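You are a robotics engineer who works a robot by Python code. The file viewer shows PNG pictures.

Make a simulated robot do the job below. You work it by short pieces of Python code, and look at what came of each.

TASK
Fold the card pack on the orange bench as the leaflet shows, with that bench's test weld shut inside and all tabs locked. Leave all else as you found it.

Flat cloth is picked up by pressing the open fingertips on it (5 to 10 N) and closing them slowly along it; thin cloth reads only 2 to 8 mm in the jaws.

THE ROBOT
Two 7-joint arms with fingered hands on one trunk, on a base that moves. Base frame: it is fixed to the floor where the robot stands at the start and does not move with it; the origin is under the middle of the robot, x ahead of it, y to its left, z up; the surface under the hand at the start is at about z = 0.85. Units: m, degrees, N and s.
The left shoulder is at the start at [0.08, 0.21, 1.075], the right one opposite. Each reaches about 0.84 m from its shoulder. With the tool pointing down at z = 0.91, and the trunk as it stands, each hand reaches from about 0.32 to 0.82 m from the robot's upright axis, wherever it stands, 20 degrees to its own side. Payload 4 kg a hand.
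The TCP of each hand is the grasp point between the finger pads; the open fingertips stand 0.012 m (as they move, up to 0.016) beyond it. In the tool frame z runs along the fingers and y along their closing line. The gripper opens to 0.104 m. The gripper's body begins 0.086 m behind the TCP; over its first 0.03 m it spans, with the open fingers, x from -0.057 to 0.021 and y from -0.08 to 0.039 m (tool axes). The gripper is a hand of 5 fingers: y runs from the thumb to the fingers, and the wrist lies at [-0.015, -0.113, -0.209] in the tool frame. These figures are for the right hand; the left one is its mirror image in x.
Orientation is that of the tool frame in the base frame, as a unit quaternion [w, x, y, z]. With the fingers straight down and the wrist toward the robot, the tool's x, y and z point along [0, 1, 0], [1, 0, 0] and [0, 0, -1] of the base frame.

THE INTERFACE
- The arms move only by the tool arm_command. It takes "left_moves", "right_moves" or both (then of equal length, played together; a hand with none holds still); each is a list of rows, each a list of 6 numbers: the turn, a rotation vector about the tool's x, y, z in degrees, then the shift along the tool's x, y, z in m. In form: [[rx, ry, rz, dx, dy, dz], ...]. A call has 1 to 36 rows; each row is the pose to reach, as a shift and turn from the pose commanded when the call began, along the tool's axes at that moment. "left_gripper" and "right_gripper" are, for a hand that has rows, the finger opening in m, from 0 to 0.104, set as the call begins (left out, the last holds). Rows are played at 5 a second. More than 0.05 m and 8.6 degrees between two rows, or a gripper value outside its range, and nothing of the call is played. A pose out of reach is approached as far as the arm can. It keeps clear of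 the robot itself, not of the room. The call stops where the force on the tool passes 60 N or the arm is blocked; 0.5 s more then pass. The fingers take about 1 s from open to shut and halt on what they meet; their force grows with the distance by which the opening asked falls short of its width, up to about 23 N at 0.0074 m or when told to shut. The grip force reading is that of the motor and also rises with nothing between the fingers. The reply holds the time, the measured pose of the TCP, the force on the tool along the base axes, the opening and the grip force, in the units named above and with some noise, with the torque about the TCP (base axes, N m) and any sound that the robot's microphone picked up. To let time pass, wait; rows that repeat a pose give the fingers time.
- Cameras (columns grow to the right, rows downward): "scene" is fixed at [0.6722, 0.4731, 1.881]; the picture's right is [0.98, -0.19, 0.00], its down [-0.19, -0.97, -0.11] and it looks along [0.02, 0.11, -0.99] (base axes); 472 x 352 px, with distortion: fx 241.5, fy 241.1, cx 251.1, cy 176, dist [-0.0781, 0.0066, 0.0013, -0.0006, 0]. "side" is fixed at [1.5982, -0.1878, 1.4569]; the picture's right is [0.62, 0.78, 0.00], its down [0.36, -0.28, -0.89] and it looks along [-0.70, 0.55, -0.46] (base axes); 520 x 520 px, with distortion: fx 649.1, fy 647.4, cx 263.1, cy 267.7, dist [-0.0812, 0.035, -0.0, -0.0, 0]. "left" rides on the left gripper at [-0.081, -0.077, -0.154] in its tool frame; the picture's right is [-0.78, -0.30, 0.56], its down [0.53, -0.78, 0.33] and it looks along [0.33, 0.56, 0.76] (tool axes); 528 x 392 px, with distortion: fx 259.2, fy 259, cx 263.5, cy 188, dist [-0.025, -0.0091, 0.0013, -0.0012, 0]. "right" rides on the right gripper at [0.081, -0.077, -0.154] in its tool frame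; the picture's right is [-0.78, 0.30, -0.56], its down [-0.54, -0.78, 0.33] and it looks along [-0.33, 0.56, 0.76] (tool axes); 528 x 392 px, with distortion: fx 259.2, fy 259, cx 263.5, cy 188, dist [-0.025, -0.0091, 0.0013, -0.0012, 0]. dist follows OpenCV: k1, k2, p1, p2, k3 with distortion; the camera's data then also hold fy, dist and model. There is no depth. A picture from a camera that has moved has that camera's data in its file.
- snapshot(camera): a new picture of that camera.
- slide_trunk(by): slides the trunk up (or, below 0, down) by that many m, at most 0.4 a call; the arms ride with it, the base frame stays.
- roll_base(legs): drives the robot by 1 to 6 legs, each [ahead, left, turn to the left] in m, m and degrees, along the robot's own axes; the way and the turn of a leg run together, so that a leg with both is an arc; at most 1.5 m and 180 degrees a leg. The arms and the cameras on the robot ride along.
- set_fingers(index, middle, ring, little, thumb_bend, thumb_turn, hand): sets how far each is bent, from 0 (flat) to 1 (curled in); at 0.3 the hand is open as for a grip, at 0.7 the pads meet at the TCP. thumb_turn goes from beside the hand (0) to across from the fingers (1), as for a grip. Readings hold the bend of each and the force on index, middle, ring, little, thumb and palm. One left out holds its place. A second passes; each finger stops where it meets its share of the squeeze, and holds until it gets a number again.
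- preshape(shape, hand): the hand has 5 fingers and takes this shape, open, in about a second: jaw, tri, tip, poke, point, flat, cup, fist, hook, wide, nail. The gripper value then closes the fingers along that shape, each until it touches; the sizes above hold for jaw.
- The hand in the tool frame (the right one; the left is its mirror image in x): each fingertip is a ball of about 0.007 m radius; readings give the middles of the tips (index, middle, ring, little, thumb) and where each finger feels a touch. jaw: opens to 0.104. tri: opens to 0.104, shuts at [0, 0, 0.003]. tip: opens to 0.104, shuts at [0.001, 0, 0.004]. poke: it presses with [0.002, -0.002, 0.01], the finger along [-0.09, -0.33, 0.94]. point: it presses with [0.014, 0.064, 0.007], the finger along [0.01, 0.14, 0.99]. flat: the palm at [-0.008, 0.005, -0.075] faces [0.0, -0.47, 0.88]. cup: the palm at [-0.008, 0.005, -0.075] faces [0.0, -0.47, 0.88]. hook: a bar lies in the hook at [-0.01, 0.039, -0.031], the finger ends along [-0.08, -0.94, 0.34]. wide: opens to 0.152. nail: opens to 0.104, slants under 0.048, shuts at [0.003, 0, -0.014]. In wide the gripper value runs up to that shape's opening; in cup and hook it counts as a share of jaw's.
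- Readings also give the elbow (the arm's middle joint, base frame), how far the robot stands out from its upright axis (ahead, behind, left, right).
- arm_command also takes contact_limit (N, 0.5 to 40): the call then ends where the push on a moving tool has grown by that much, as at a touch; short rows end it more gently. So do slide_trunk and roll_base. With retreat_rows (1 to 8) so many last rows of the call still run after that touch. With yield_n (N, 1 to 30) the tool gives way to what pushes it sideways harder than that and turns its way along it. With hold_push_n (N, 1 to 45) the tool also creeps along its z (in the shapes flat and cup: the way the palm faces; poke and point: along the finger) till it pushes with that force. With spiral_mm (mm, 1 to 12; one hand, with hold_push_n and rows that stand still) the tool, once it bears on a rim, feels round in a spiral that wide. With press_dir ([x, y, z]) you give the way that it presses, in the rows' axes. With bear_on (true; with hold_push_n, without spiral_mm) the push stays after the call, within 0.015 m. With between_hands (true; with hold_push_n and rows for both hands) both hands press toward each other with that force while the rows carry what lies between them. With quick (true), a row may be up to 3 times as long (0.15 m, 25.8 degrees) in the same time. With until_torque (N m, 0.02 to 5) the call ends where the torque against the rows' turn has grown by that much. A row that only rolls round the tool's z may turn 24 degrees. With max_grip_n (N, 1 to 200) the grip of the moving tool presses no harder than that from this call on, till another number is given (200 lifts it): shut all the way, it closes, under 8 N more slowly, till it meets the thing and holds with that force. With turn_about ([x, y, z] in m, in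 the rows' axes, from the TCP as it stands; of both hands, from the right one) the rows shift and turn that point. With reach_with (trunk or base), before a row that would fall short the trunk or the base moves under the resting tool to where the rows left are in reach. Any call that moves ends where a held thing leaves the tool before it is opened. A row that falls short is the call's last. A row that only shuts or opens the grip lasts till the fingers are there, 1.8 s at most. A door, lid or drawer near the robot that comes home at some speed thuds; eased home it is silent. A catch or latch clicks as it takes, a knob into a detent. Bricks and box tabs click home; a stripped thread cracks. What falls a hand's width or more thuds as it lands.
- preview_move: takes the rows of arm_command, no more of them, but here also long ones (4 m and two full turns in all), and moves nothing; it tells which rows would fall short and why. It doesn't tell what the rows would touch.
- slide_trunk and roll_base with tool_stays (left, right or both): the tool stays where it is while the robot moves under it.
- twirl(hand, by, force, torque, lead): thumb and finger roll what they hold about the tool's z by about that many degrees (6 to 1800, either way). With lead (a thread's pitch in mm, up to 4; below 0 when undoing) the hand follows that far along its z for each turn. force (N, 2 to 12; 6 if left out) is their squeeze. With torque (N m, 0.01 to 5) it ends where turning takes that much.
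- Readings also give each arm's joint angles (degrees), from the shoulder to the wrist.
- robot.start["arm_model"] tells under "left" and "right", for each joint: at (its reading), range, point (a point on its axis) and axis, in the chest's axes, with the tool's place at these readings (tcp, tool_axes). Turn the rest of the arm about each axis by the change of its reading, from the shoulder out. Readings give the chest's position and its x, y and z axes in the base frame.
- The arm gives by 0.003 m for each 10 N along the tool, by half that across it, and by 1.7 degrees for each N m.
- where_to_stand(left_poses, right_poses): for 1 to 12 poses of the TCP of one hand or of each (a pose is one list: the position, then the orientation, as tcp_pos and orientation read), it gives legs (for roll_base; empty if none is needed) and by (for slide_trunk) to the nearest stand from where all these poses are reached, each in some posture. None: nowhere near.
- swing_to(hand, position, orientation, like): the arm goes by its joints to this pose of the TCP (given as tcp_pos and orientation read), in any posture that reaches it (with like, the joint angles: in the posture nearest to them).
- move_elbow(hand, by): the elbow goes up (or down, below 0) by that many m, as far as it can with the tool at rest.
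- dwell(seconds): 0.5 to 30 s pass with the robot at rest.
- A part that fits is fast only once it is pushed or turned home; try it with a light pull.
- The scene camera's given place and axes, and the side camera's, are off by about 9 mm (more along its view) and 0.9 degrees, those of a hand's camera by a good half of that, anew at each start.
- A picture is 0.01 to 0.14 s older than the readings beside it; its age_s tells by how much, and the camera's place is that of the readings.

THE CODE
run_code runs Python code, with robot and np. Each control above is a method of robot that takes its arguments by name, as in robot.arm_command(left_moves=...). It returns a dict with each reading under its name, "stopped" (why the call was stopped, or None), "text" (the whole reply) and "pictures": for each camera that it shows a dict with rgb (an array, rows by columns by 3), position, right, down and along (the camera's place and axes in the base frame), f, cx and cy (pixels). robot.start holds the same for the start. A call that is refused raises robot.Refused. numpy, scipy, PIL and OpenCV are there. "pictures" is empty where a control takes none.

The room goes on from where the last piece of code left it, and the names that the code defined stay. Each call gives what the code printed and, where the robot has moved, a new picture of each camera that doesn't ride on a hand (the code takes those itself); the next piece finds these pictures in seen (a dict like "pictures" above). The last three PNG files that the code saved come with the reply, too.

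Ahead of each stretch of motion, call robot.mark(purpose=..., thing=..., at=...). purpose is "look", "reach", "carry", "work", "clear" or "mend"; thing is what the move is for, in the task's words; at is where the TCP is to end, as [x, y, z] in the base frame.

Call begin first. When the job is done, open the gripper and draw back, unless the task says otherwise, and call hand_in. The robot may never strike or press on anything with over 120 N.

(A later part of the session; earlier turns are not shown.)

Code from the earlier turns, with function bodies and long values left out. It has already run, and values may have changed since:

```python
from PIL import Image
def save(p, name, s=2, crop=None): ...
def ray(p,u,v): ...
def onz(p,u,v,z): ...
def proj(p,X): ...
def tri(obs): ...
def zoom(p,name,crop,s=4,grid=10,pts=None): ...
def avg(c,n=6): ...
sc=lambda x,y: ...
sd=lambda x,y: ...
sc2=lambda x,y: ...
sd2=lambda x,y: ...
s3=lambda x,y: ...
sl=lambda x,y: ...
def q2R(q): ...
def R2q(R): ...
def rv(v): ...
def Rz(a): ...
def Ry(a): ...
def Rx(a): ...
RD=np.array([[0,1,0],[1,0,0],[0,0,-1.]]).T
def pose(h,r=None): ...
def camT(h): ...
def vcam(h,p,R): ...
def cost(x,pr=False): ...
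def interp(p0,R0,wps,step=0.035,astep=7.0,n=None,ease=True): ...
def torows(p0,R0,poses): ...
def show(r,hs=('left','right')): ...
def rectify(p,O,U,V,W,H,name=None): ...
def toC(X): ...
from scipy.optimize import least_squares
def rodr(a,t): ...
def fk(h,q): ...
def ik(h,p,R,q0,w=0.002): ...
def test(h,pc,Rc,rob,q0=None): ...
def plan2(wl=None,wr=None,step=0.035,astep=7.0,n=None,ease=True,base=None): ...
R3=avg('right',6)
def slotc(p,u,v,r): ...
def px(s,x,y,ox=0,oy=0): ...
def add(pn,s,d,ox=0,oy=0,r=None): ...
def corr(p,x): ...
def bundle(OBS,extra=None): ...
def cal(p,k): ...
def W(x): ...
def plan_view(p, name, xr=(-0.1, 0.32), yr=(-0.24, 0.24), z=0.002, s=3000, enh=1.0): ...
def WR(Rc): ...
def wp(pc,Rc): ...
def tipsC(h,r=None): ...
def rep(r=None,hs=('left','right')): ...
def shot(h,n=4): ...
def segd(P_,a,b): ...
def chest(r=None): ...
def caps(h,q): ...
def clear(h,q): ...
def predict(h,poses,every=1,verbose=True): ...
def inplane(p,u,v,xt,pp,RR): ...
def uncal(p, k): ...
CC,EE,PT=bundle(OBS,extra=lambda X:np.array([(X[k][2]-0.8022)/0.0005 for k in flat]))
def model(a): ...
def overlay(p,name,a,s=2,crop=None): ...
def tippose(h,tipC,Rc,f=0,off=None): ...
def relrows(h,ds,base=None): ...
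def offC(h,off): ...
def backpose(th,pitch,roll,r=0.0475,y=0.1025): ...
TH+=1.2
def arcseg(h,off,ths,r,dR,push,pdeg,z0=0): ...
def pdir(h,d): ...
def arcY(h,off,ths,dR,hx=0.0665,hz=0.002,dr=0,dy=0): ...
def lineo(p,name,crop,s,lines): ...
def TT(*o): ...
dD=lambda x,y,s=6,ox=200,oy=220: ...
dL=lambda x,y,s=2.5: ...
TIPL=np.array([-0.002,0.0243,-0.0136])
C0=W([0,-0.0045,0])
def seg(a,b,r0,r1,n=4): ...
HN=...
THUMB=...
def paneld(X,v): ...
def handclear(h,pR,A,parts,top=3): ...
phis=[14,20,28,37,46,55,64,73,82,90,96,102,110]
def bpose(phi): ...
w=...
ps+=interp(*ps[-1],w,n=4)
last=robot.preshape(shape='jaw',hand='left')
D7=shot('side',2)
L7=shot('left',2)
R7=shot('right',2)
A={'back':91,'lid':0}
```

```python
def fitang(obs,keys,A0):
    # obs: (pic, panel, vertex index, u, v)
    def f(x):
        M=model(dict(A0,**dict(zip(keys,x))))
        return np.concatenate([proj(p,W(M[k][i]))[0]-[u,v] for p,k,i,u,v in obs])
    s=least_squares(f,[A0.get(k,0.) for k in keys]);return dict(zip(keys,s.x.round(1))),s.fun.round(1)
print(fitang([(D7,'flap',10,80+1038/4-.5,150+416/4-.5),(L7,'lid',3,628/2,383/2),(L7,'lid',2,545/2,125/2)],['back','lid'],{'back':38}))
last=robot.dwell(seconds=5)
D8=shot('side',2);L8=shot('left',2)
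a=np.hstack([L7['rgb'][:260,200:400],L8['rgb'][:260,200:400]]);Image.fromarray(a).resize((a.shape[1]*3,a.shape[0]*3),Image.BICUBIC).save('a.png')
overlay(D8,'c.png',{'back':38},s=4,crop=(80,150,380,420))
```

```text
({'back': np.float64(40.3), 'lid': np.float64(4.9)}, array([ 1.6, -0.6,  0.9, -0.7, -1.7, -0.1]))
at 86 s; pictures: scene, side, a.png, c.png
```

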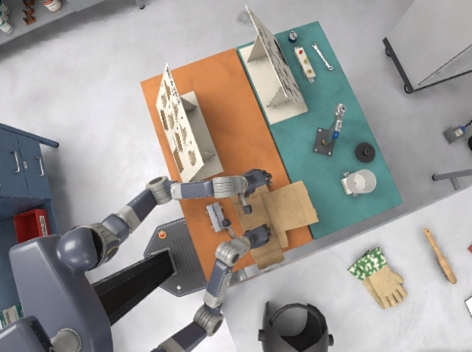

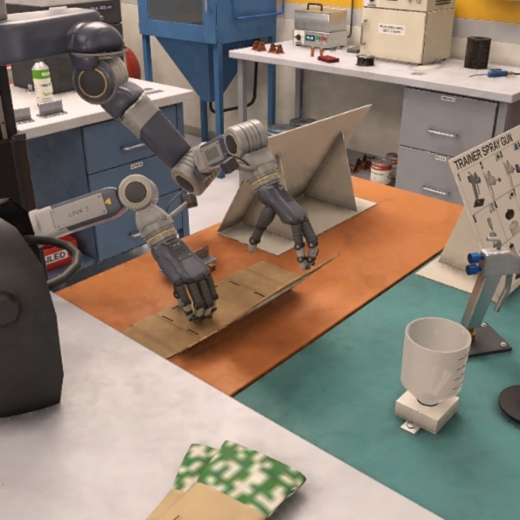

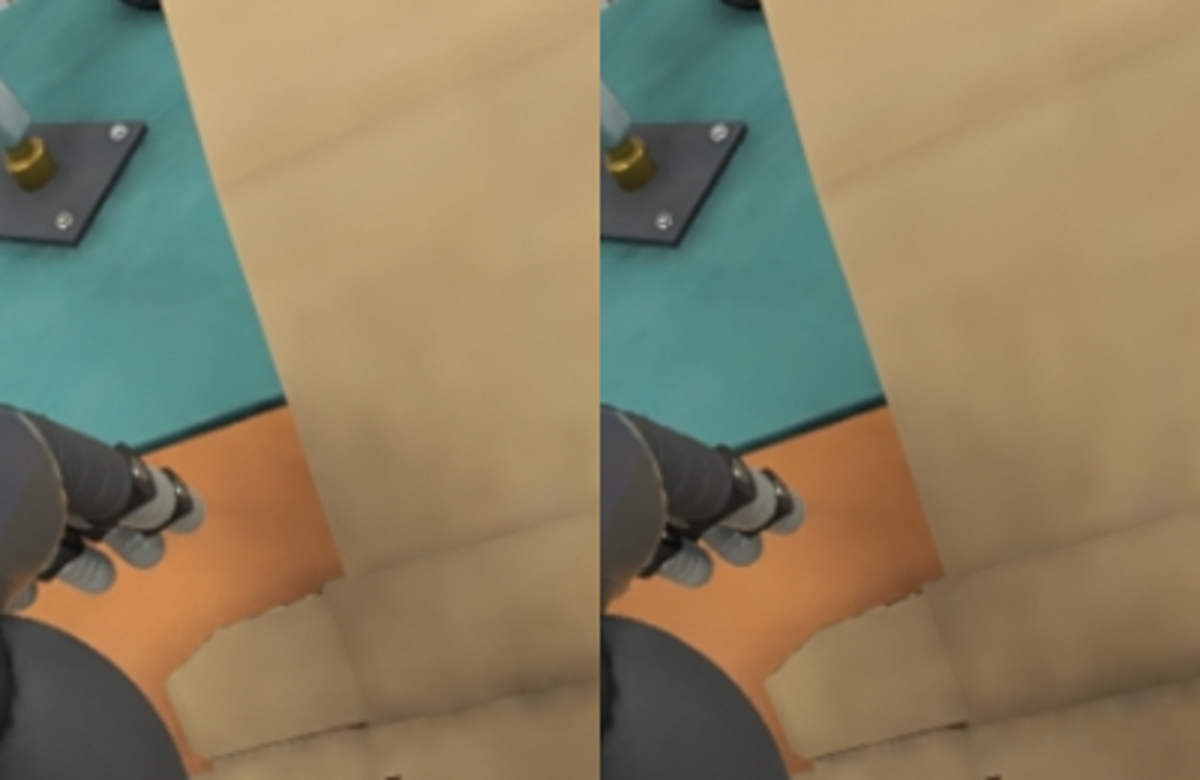

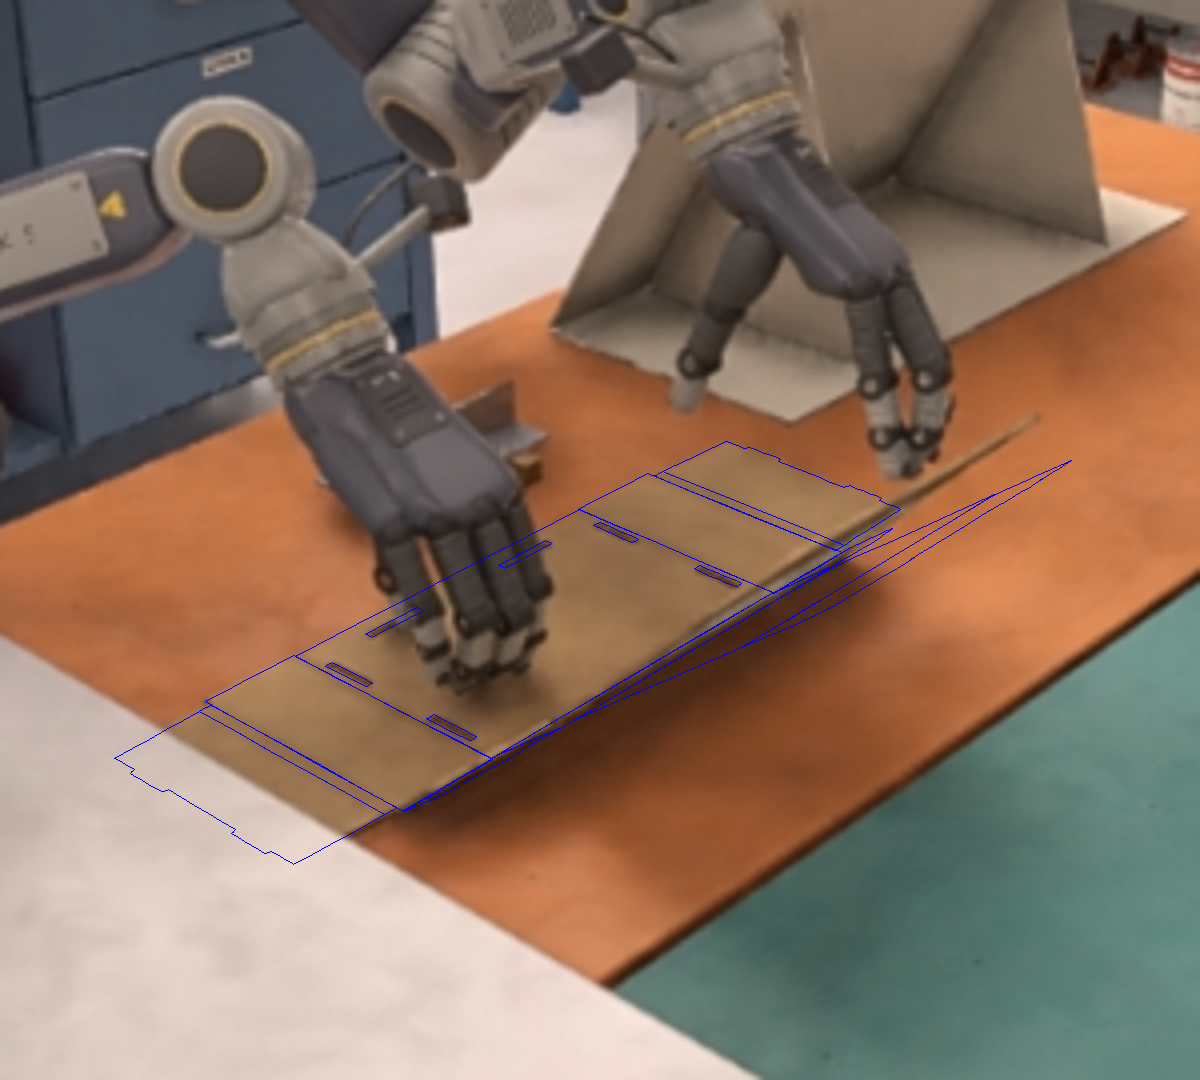

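```python
def jawparts(op,tips=True):
    y=op/2+.0075;py=.036+.5*(y-.007);pz=-.036;out={}
    for n,x,dz in(('idx',-.0055,0),('mid',.011,0),('ring',.027,-.004),('little',.043,-.017)):
        tip=np.array([x,y,.004+dz]);pip=np.array([x,py,pz+dz*.7]);dip=tip*.55+pip*.45+[0,.003*(1-op/.104),0];mcp=np.array([x,.033,-.078+dz*.4])
        out[n+'_up']=seg(mcp,pip,.011,.0088)+seg(pip,dip,.0088,.008,3)
        if tips: out[n+'_tip']=[(tip,.0075)]
    ti=np.array([0,-y,.003]);ip=np.array([0,-.019-.72*(y-.007),-.014]);mp=np.array([-.002,-.03-.36*y,-.048])
    out['th']=seg((-.005,-.025,-.09),mp,.016,.012)+seg(mp,ip,.011,.009,3)+([(ti,.008)] if tips else [])
    for k in('palm','wrist','cam'): out[k]=HN[k]
    return out
Rh=Rz(25)@RD;hold=wp([-0.04,-0.138,0.0145],Rh)
jp=jawparts(0.02,False)
for th in(100,115,130,145,160): print(th,handclear('right',hold,{'back':th,'lid':6},jp))
print(toC(hold[0]+np.array([[.0055,.017,.004],[-.011,.017,.004],[-.027,.018,0],[-.042,.02,-.012],[0,-.017,.003]])@hold[1].T))
_=predict('right',[hold])
IT=np.array([-.0055,.0305,.004])
def opose(phi,r=.082):
    yaw=np.interp(phi,[35,70,110],[22,10,0]);pit=np.interp(phi,[35,70,110,160],[14,6,0,0]);rol=np.interp(phi,[35,70,130,160],[30,27,25,20])
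    y=.0805;a=np.radians(phi)
    return tippose('left',[.0665+r*np.cos(a),y,.002+r*np.sin(a)],Rx(-rol)@Rz(yaw)@Ry(pit)@RD,off=IT)
jl=jawparts(0.046);jl.pop('idx_tip')
for f in(35,45,60,80,100,115,130,145,155): print(f,handclear('left',opose(f),{'back':f+4,'lid':5},jl))
_=predict('left',[opose(f) for f in(35,45,60,80,100,115,130,145,155)])
```

```text
100 [(0.017, 'th', 'wR'), (0.018, 'idx_up', 'wR'), (0.018, 'mid_up', 'wR')]
115 [(0.017, 'th', 'wR'), (0.018, 'idx_up', 'wR'), (0.018, 'mid_up', 'wR')]
130 [(0.017, 'th', 'wR'), (0.018, 'idx_up', 'wR'), (0.018, 'mid_up', 'wR')]
145 [(0.017, 'th', 'wR'), (0.018, 'idx_up', 'wR'), (0.018, 'mid_up', 'wR')]
160 [(0.017, 'th', 'wR'), (0.018, 'idx_up', 'wR'), (0.018, 'mid_up', 'wR')]
[[-0.0269 -0.1258  0.0105]
 [-0.0199 -0.1408  0.0105]
 [-0.0123 -0.1549  0.0145]
 [-0.0041 -0.1676  0.0265]
 [-0.0554 -0.1452  0.0115]]
0 [-0.04  -0.138  0.014] err 0.000 0.0 [ 12.  27. -40.  93.  15. -76.   5.] [(np.float64(0.049), 'hand', 'white'), (np.float64(0.052), 'fore', 'white')]
35 [(0.003, 'idx_up', 'lid'), (0.004, 'mid_tip', 'lid'), (0.008, 'little_tip', 'earL')]
45 [(0.003, 'mid_tip', 'lid'), (0.004, 'idx_up', 'lid'), (0.01, 'little_tip', 'earL')]
60 [(0.003, 'mid_tip', 'lid'), (0.007, 'idx_up', 'lid'), (0.011, 'ring_tip', 'earL')]
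80 [(0.003, 'mid_tip', 'lid'), (0.011, 'idx_up', 'lid'), (0.013, 'ring_tip', 'earL')]
100 [(0.002, 'mid_tip', 'lid'), (0.014, 'ring_tip', 'earL'), (0.015, 'idx_up', 'lid')]
115 [(0.002, 'mid_tip', 'lid'), (0.015, 'ring_tip', 'earL'), (0.015, 'th', 'lid')]
130 [(0.001, 'mid_tip', 'lid'), (0.007, 'th', 'lid'), (0.016, 'ring_tip', 'earL')]
145 [(0.001, 'th', 'lid'), (0.002, 'mid_tip', 'lid'), (0.018, 'ring_tip', 'lid')]
155 [(-0.002, 'th', 'lid'), (0.002, 'mid_tip', 'lid'), (0.018, 'mid_up', 'lid')]
0 [0.105 0.081 0.062] err 0.000 0.0 [ 24.  57. -33.  51.  46. -78.  32.] [(np.float64(0.012), 'fore', 'stand'), (np.float64(0.048), 'elbow', 'stand')]
1 [0.095 0.082 0.071] err 0.000 0.0 [ 26.  54. -34.  58.  45. -79.  31.] [(np.float64(0.013), 'fore', 'stand'), (np.float64(0.051), 'elbow', 'stand')]
2 [0.077 0.083 0.081] err 0.000 0.0 [ 30.  50. -36.  69.  43. -79.  29.] [(np.float64(0.016), 'fore', 'stand'), (np.float64(0.058), 'elbow', 'stand')]
3 [0.05  0.085 0.088] err 0.000 0.0 [ 34.  44. -37.  81.  41. -79.  26.] [(np.float64(0.022), 'fore', 'stand'), (np.float64(0.039), 'wrist', 'stand')]
4 [0.022 0.086 0.085] err 0.000 0.0 [ 39.  37. -38.  90.  40. -79.  20.] [(np.float64(0.021), 'wrist', 'stand'), (np.float64(0.027), 'fore', 'stand')]
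5 [0.001 0.087 0.078] err 0.000 0.0 [ 42.  31. -39.  95.  39. -78.  16.] [(np.float64(0.021), 'wrist', 'stand'), (np.float64(0.03), 'fore', 'stand')]
6 [-0.017  0.087  0.066] err 0.000 0.0 [ 45.  27. -40.  98.  37. -78.  15.] [(np.float64(0.026), 'wrist', 'stand'), (np.float64(0.035), 'fore', 'stand')]
7 [-0.031  0.087  0.051] err 0.000 0.0 [ 46.  23. -41. 101.  33. -78.  13.] [(np.float64(0.035), 'wrist', 'stand'), (np.float64(0.045), 'fore', 'stand')]
8 [-0.038  0.087  0.038] err 0.000 0.0 [ 47.  20. -42. 102.  30. -77.  11.] [(np.float64(0.041), 'wrist', 'stand'), (np.float64(0.051), 'fore', 'stand')]
at 86 s; pictures: none, as the robot has not moved
```

```python
def opose(phi,r=.082,y=.0805):
    yaw=np.interp(phi,[35,70,110,150],[30,14,2,-6]);pit=np.interp(phi,[35,70,110,160],[14,6,0,0]);rol=np.interp(phi,[35,70,130,160],[24,25,24,20])
    a=np.radians(phi)
    return tippose('left',[.0665+r*np.cos(a),y,.002+r*np.sin(a)],Rx(-rol)@Rz(yaw)@Ry(pit)@RD,off=IT)
p,R=opose(33,y=.106)
w=[(p+[0,0,.012],R),opose(33,y=.102),opose(34)]
ps=interp(*pose('left'),w,step=.016,astep=6);_=predict('left',ps,every=2)
robot.mark(purpose='reach',thing='lid and back wall',at=ps[-1][0].tolist())
last=robot.arm_command(left_moves=torows(*pose('left'),ps),left_gripper=0.046);rep(hs=['left'])
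L7=shot('left',2);overlay(L7,'b.png',{'back':42,'lid':2},s=2)
```

```text
1 [0.076 0.112 0.082] err 0.000 0.0 [ 32.  51. -42.  75.  31. -82.  37.] [(np.float64(0.029), 'fore', 'stand'), (np.float64(0.06), 'elbow', 'stand')]
3 [0.095 0.106 0.077] err 0.000 0.0 [ 27.  56. -38.  61.  37. -83.  40.] [(np.float64(0.018), 'fore', 'stand'), (np.float64(0.05), 'elbow', 'stand')]
5 [0.108 0.098 0.062] err 0.000 0.0 [ 23.  59. -36.  51.  40. -81.  41.] [(np.float64(0.017), 'fore', 'stand'), (np.float64(0.046), 'elbow', 'stand')]
7 [0.107 0.076 0.062] err 0.000 0.0 [ 21.  59. -36.  52.  39. -81.  44.] [(np.float64(0.03), 'fore', 'stand'), (np.float64(0.047), 'elbow', 'stand')]
t 88.0 stopped None
left tcpC [0.1077 0.0743 0.0597] rot [-26.9  19.8  26.6] F [0.2 0.2 0.6] w 0.0452 ff [0.0, 0.1, 0.0, 0.0, 0.0, 0.0] bend [0.52, 0.52, 0.52, 0.52, 0.53, 1.0]
   tipsC [[0.135, 0.0774, 0.0462], [0.1262, 0.0904, 0.0402], [0.1197, 0.1066, 0.0361], [0.1167, 0.1252, 0.041], [0.0814, 0.0613, 0.0701]] elC [-0.24  0.21  0.19] q [20.5, 58.3, -35.2, 52.1, 38.2, -81.6, 43.8]
at 88 s; pictures: scene, side, b.png
```

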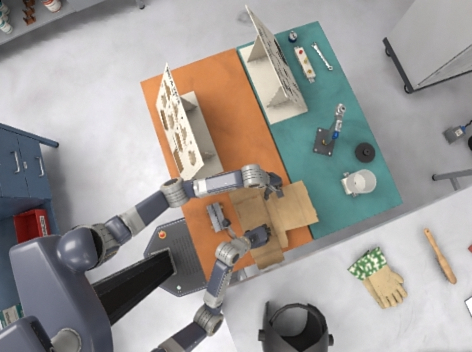

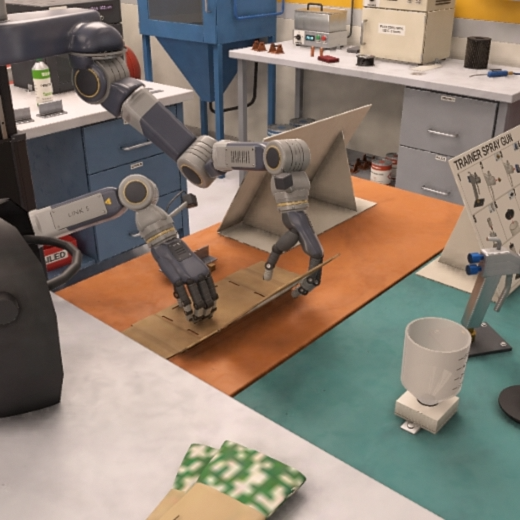

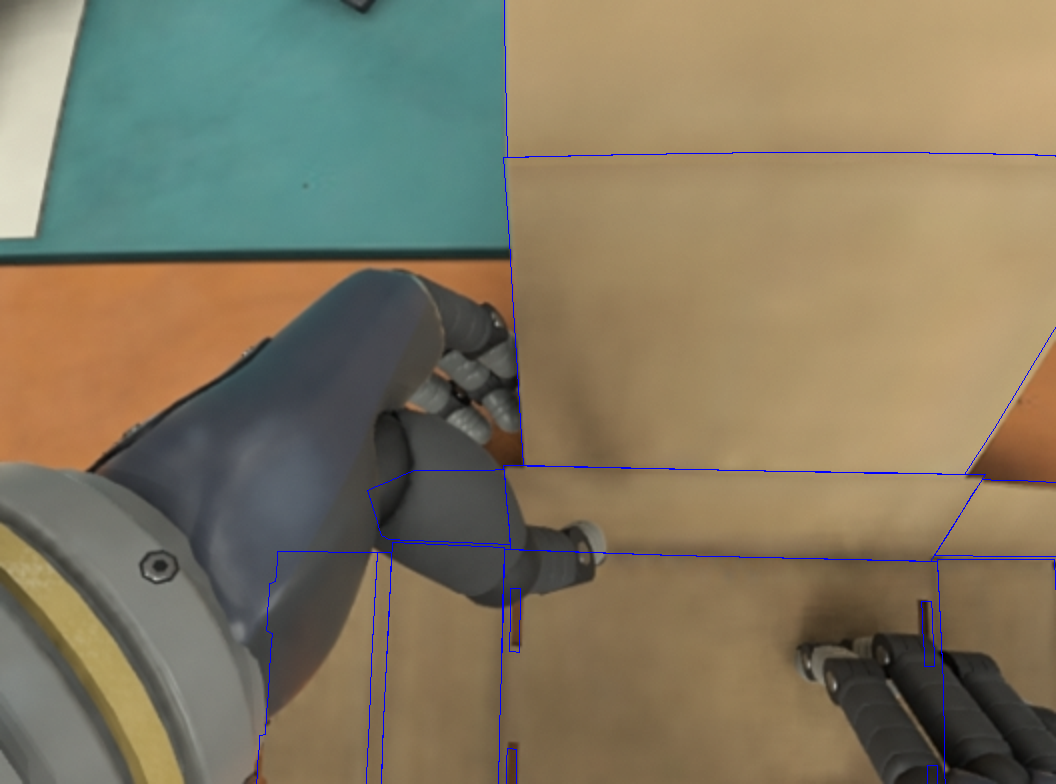

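```python
Rh=Rz(25)@Ry(1)@RD
w=[wp([-0.014,-0.05,0.03],RD),wp([-0.038,-0.13,0.03],Rh),wp([-0.04,-0.138,0.016],Rh)]
robot.mark(purpose='reach',thing='card pack: hold by the right flap',at=w[-1][0].tolist())
last=robot.arm_command(**plan2(None,w,step=.018,astep=6),right_gripper=0.022)
last=robot.arm_command(right_moves=[[0]*6]*4,hold_push_n=30,bear_on=True);rep()
L7=shot('left',2);overlay(L7,'b.png',{'back':42,'lid':2},s=2)
R7=shot('right',2);overlay(R7,'a.png',{'back':42,'lid':2},s=2)
```

```text
t 90.3 stopped None
left tcpC [0.1064 0.0743 0.0604] rot [-27.   19.7  26.6] F [ 0.6 -0.9 -0.9] w 0.0452 ff [0.0, 0.0, 0.0, 0.1, 0.0, 0.0] bend [0.52, 0.52, 0.52, 0.52, 0.53, 1.0]
   tipsC [[0.1338, 0.0775, 0.0469], [0.125, 0.0904, 0.0409], [0.1185, 0.1067, 0.0368], [0.1155, 0.1252, 0.0416], [0.0802, 0.0613, 0.0708]] elC [-0.24  0.21  0.19] q [20.5, 58.2, -35.2, 52.2, 38.2, -81.5, 43.8]
right tcpC [-0.0129 -0.052   0.014 ] rot [ 0.5 -0.2  1.5] F [-3.  -2.3 31.8] w 0.022 ff [6.9, 2.4, 0.0, 0.0, 21.6, 0.1] bend [0.63, 0.62, 0.62, 0.61, 0.62, 1.0]
   tipsC [[0.0037, -0.0458, 0.0107], [0.0045, -0.0621, 0.0097], [0.0064, -0.0785, 0.0136], [0.0087, -0.0937, 0.0251], [-0.0286, -0.0536, 0.0123]] elC [-0.31 -0.29  0.12] q [-9.8, 37.9, -40.1, 77.5, -2.1, -80.4, 45.8]
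   touch [[0.0099, 0.017, 0.012], [-0.0084, 0.0154, 0.0113], None, None, [0.0025, -0.0184, 0.0112]]
at 90 s; pictures: scene, side, b.png, a.png
```

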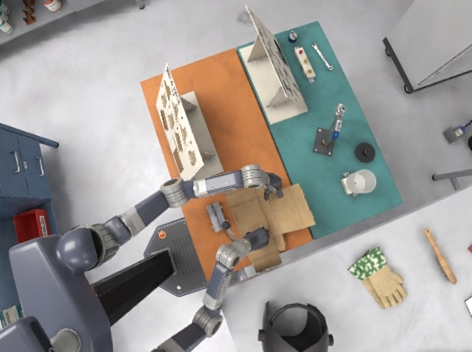

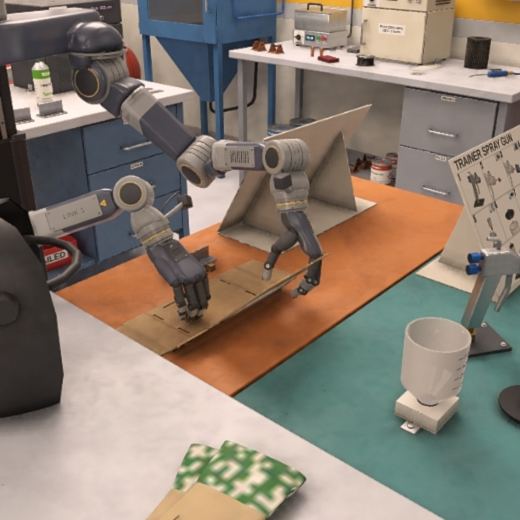

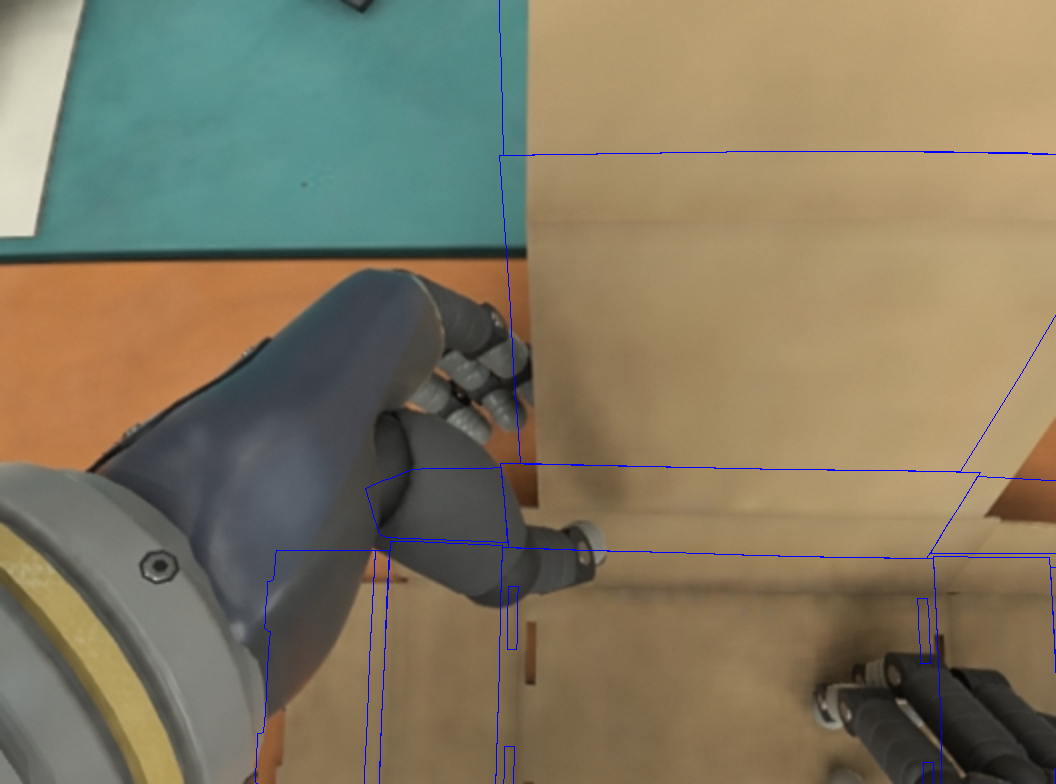

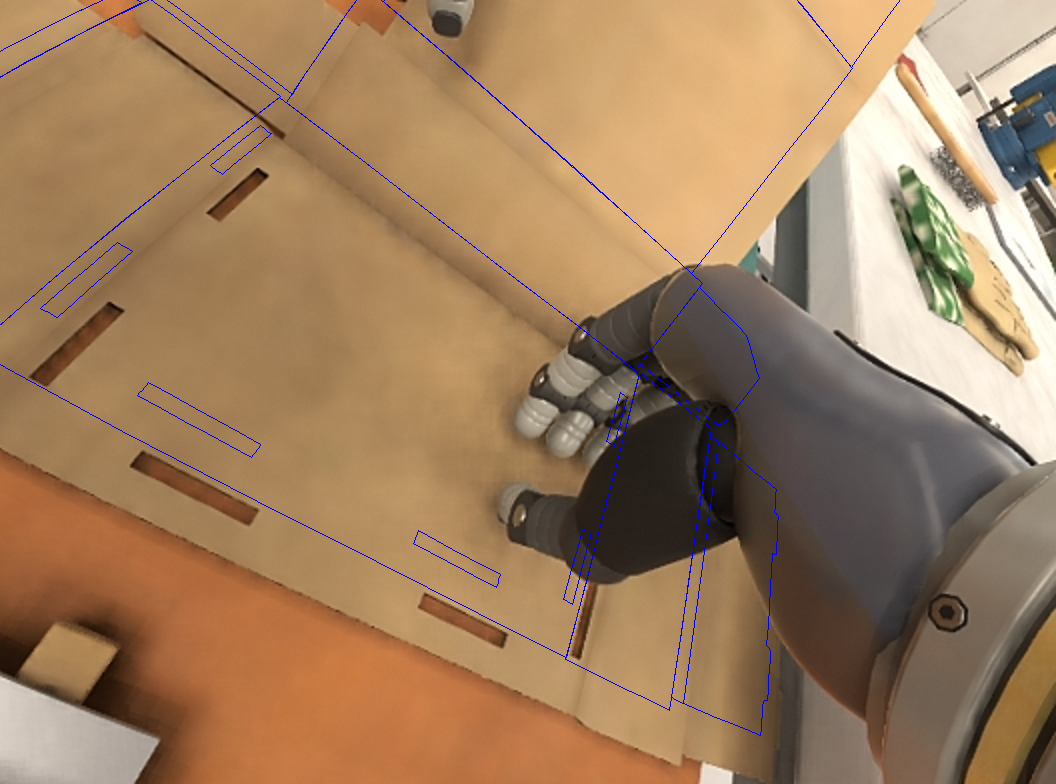

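```python
SL={'L1':[-.035,.0922,.002],'L2':[.035,.0922,.002],'R1':[-.035,-.0922,.002],'R2':[.035,-.0922,.002],'FL':[-.0545,.045,.002],'FR':[-.0545,-.045,.002]}
def fitcard(obs,apply=True):
    global C0,TH
    def f(x): return np.concatenate([proj(p,W(np.array([x[0],x[1],0])+Rz(x[2])@np.array(SL[k] if isinstance(k,str) else k)))[0]-[u,v] for p,k,u,v in obs])
    s=least_squares(f,[0,0,0],x_scale=[.001,.001,.5]);print('card moved',s.x,'res',s.fun.round(1))
    if apply: C0=W([s.x[0],s.x[1],0]);TH+=s.x[2];print('C0',C0,'TH',TH)
h2=lambda p,k,x,y,s=2:(p,k,x/s-.5,y/s-.5)
fitcard([h2(R7,'L2',238,194),h2(R7,'L1',78,343),h2(R7,'FL',195,488),h2(R7,'FR',463,620),h2(L7,'L2',531,653)])
class Stop(Exception): pass
def go(allow=False,**kw):
    global last
    last=robot.arm_command(**kw)
    extra=[l for l in last['text'].split('\n') if not (l.startswith(('left_','right_','time','trunk travel','robot x','stands out','chest ','left joints','right joints')))]
    if extra: print('  >>',extra)
    if last['stopped'] and not allow: rep(); raise Stop(last['stopped'])
    return last
rep()
overlay(L7,'b.png',{'back':42,'lid':2},s=2);overlay(R7,'a.png',{'back':42,'lid':2},s=2)
print('weld',[toC(PT[k]) for k in('webL','webR','weld_far_L','weld_far_R')]); print('bench edge',toC(onz(cal(R3,'R'),552/2.5,556/2.5,.8003)),toC(onz(cal(R3,'R'),674/2.5,265/2.5,.8003)))
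```

```text
card moved [-0.0162 -0.0096  0.1874] res [-0.1 -0.9 -0.2 -1.4  0.5  0.4  0.4  0.4  0.8  1.7]
C0 [0.6611 0.4061 0.8003] TH 11.237411137578126
t 90.3 stopped None
left tcpC [0.1229 0.0836 0.0604] rot [-27.   19.7  26.4] F [ 0.6 -0.9 -0.9] w 0.0452 ff [0.0, 0.0, 0.0, 0.1, 0.0, 0.0] bend [0.52, 0.52, 0.52, 0.52, 0.53, 1.0]
   tipsC [[0.1502, 0.0866, 0.0469], [0.1415, 0.0996, 0.0409], [0.135, 0.1159, 0.0368], [0.1321, 0.1345, 0.0416], [0.0966, 0.0707, 0.0708]] elC [-0.22  0.22  0.19] q [20.5, 58.2, -35.2, 52.2, 38.2, -81.5, 43.8]
right tcpC [ 0.0032 -0.0423  0.014 ] rot [ 0.5 -0.2  1.3] F [-3.  -2.3 31.8] w 0.022 ff [6.9, 2.4, 0.0, 0.0, 21.6, 0.1] bend [0.63, 0.62, 0.62, 0.61, 0.62, 1.0]
   tipsC [[0.0198, -0.0362, 0.0107], [0.0205, -0.0525, 0.0097], [0.0224, -0.0689, 0.0136], [0.0246, -0.0842, 0.0251], [-0.0126, -0.0439, 0.0123]] elC [-0.29 -0.28  0.12] q [-9.8, 37.9, -40.1, 77.5, -2.1, -80.4, 45.8]
   touch [[0.0099, 0.017, 0.012], [-0.0084, 0.0154, 0.0113], None, None, [0.0025, -0.0184, 0.0112]]
weld [array([-0.1301,  0.1405,  0.0405]), array([-0.1325,  0.0225,  0.0404]), array([-0.1032,  0.1408,  0.0157]), array([-0.1047,  0.0213,  0.0153])]
bench edge [-0.0245 -0.1678  0.    ] [ 0.2228 -0.1697  0.    ]
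at 90 s; pictures: b.png, a.png
```

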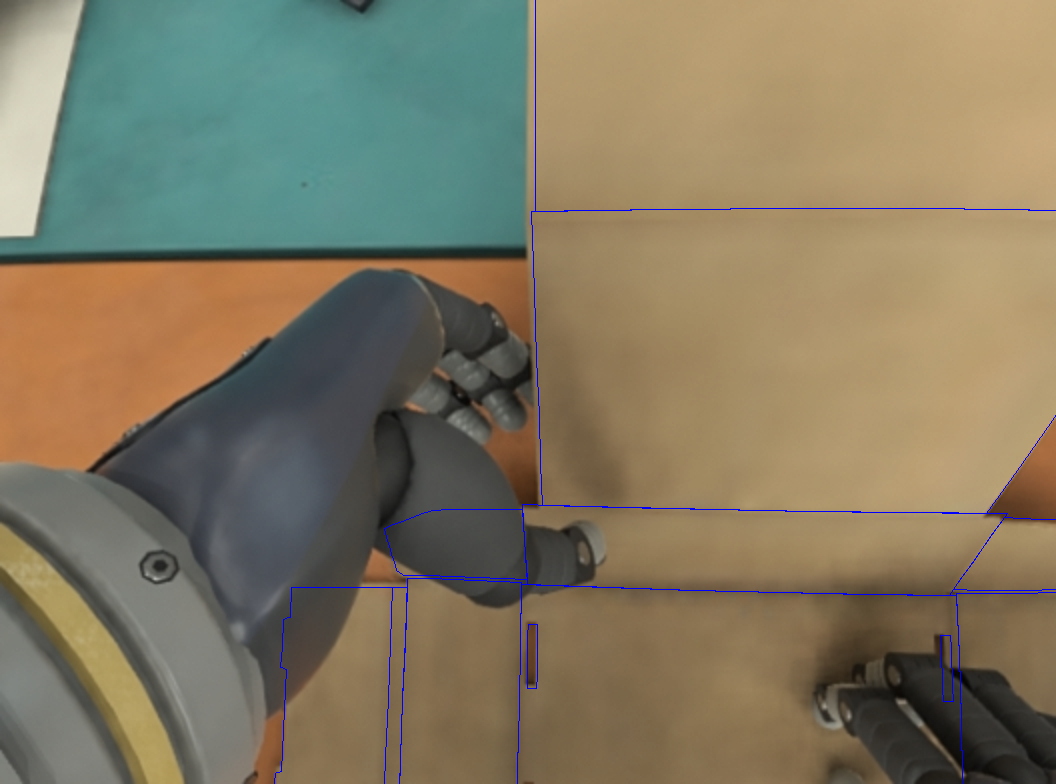

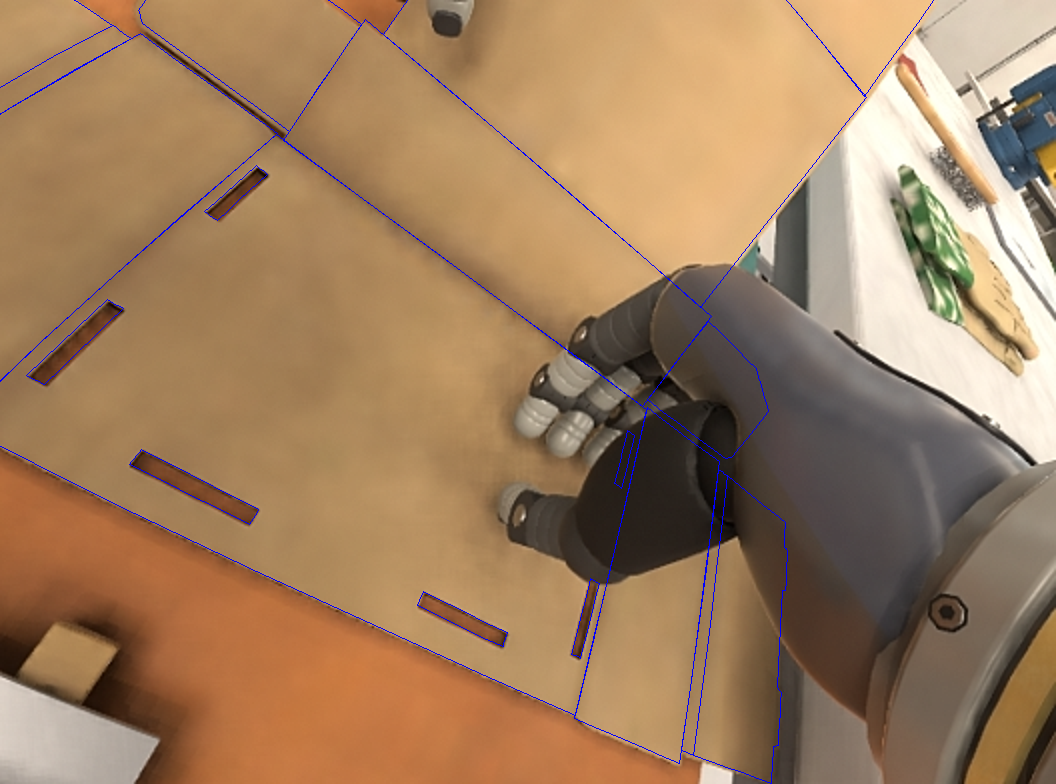

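```python
ps=shot('scene',3); pd=shot('side',3); pl=shot('left',3); pr=shot('right',3)
A=dict(back=42,lid=2)
overlay(pd,'a.png',A,2)
overlay(pl,'b.png',A,2)
overlay(pr,'c.png',A,2)
rep()
```

```text
t 90.3 stopped None
left tcpC [0.1229 0.0836 0.0604] rot [-27.   19.7  26.4] F [ 0.6 -0.9 -0.9] w 0.0452 ff [0.0, 0.0, 0.0, 0.1, 0.0, 0.0] bend [0.52, 0.52, 0.52, 0.52, 0.53, 1.0]
   tipsC [[0.1502, 0.0866, 0.0469], [0.1415, 0.0996, 0.0409], [0.135, 0.1159, 0.0368], [0.1321, 0.1345, 0.0416], [0.0966, 0.0707, 0.0708]] elC [-0.22  0.22  0.19] q [20.5, 58.2, -35.2, 52.2, 38.2, -81.5, 43.8]
right tcpC [ 0.0032 -0.0423  0.014 ] rot [ 0.5 -0.2  1.3] F [-3.  -2.3 31.8] w 0.022 ff [6.9, 2.4, 0.0, 0.0, 21.6, 0.1] bend [0.63, 0.62, 0.62, 0.61, 0.62, 1.0]
   tipsC [[0.0198, -0.0362, 0.0107], [0.0205, -0.0525, 0.0097], [0.0224, -0.0689, 0.0136], [0.0246, -0.0842, 0.0251], [-0.0126, -0.0439, 0.0123]] elC [-0.29 -0.28  0.12] q [-9.8, 37.9, -40.1, 77.5, -2.1, -80.4, 45.8]
   touch [[0.0099, 0.017, 0.012], [-0.0084, 0.0154, 0.0113], None, None, [0.0025, -0.0184, 0.0112]]
at 90 s; pictures: a.png, b.png, c.png
```

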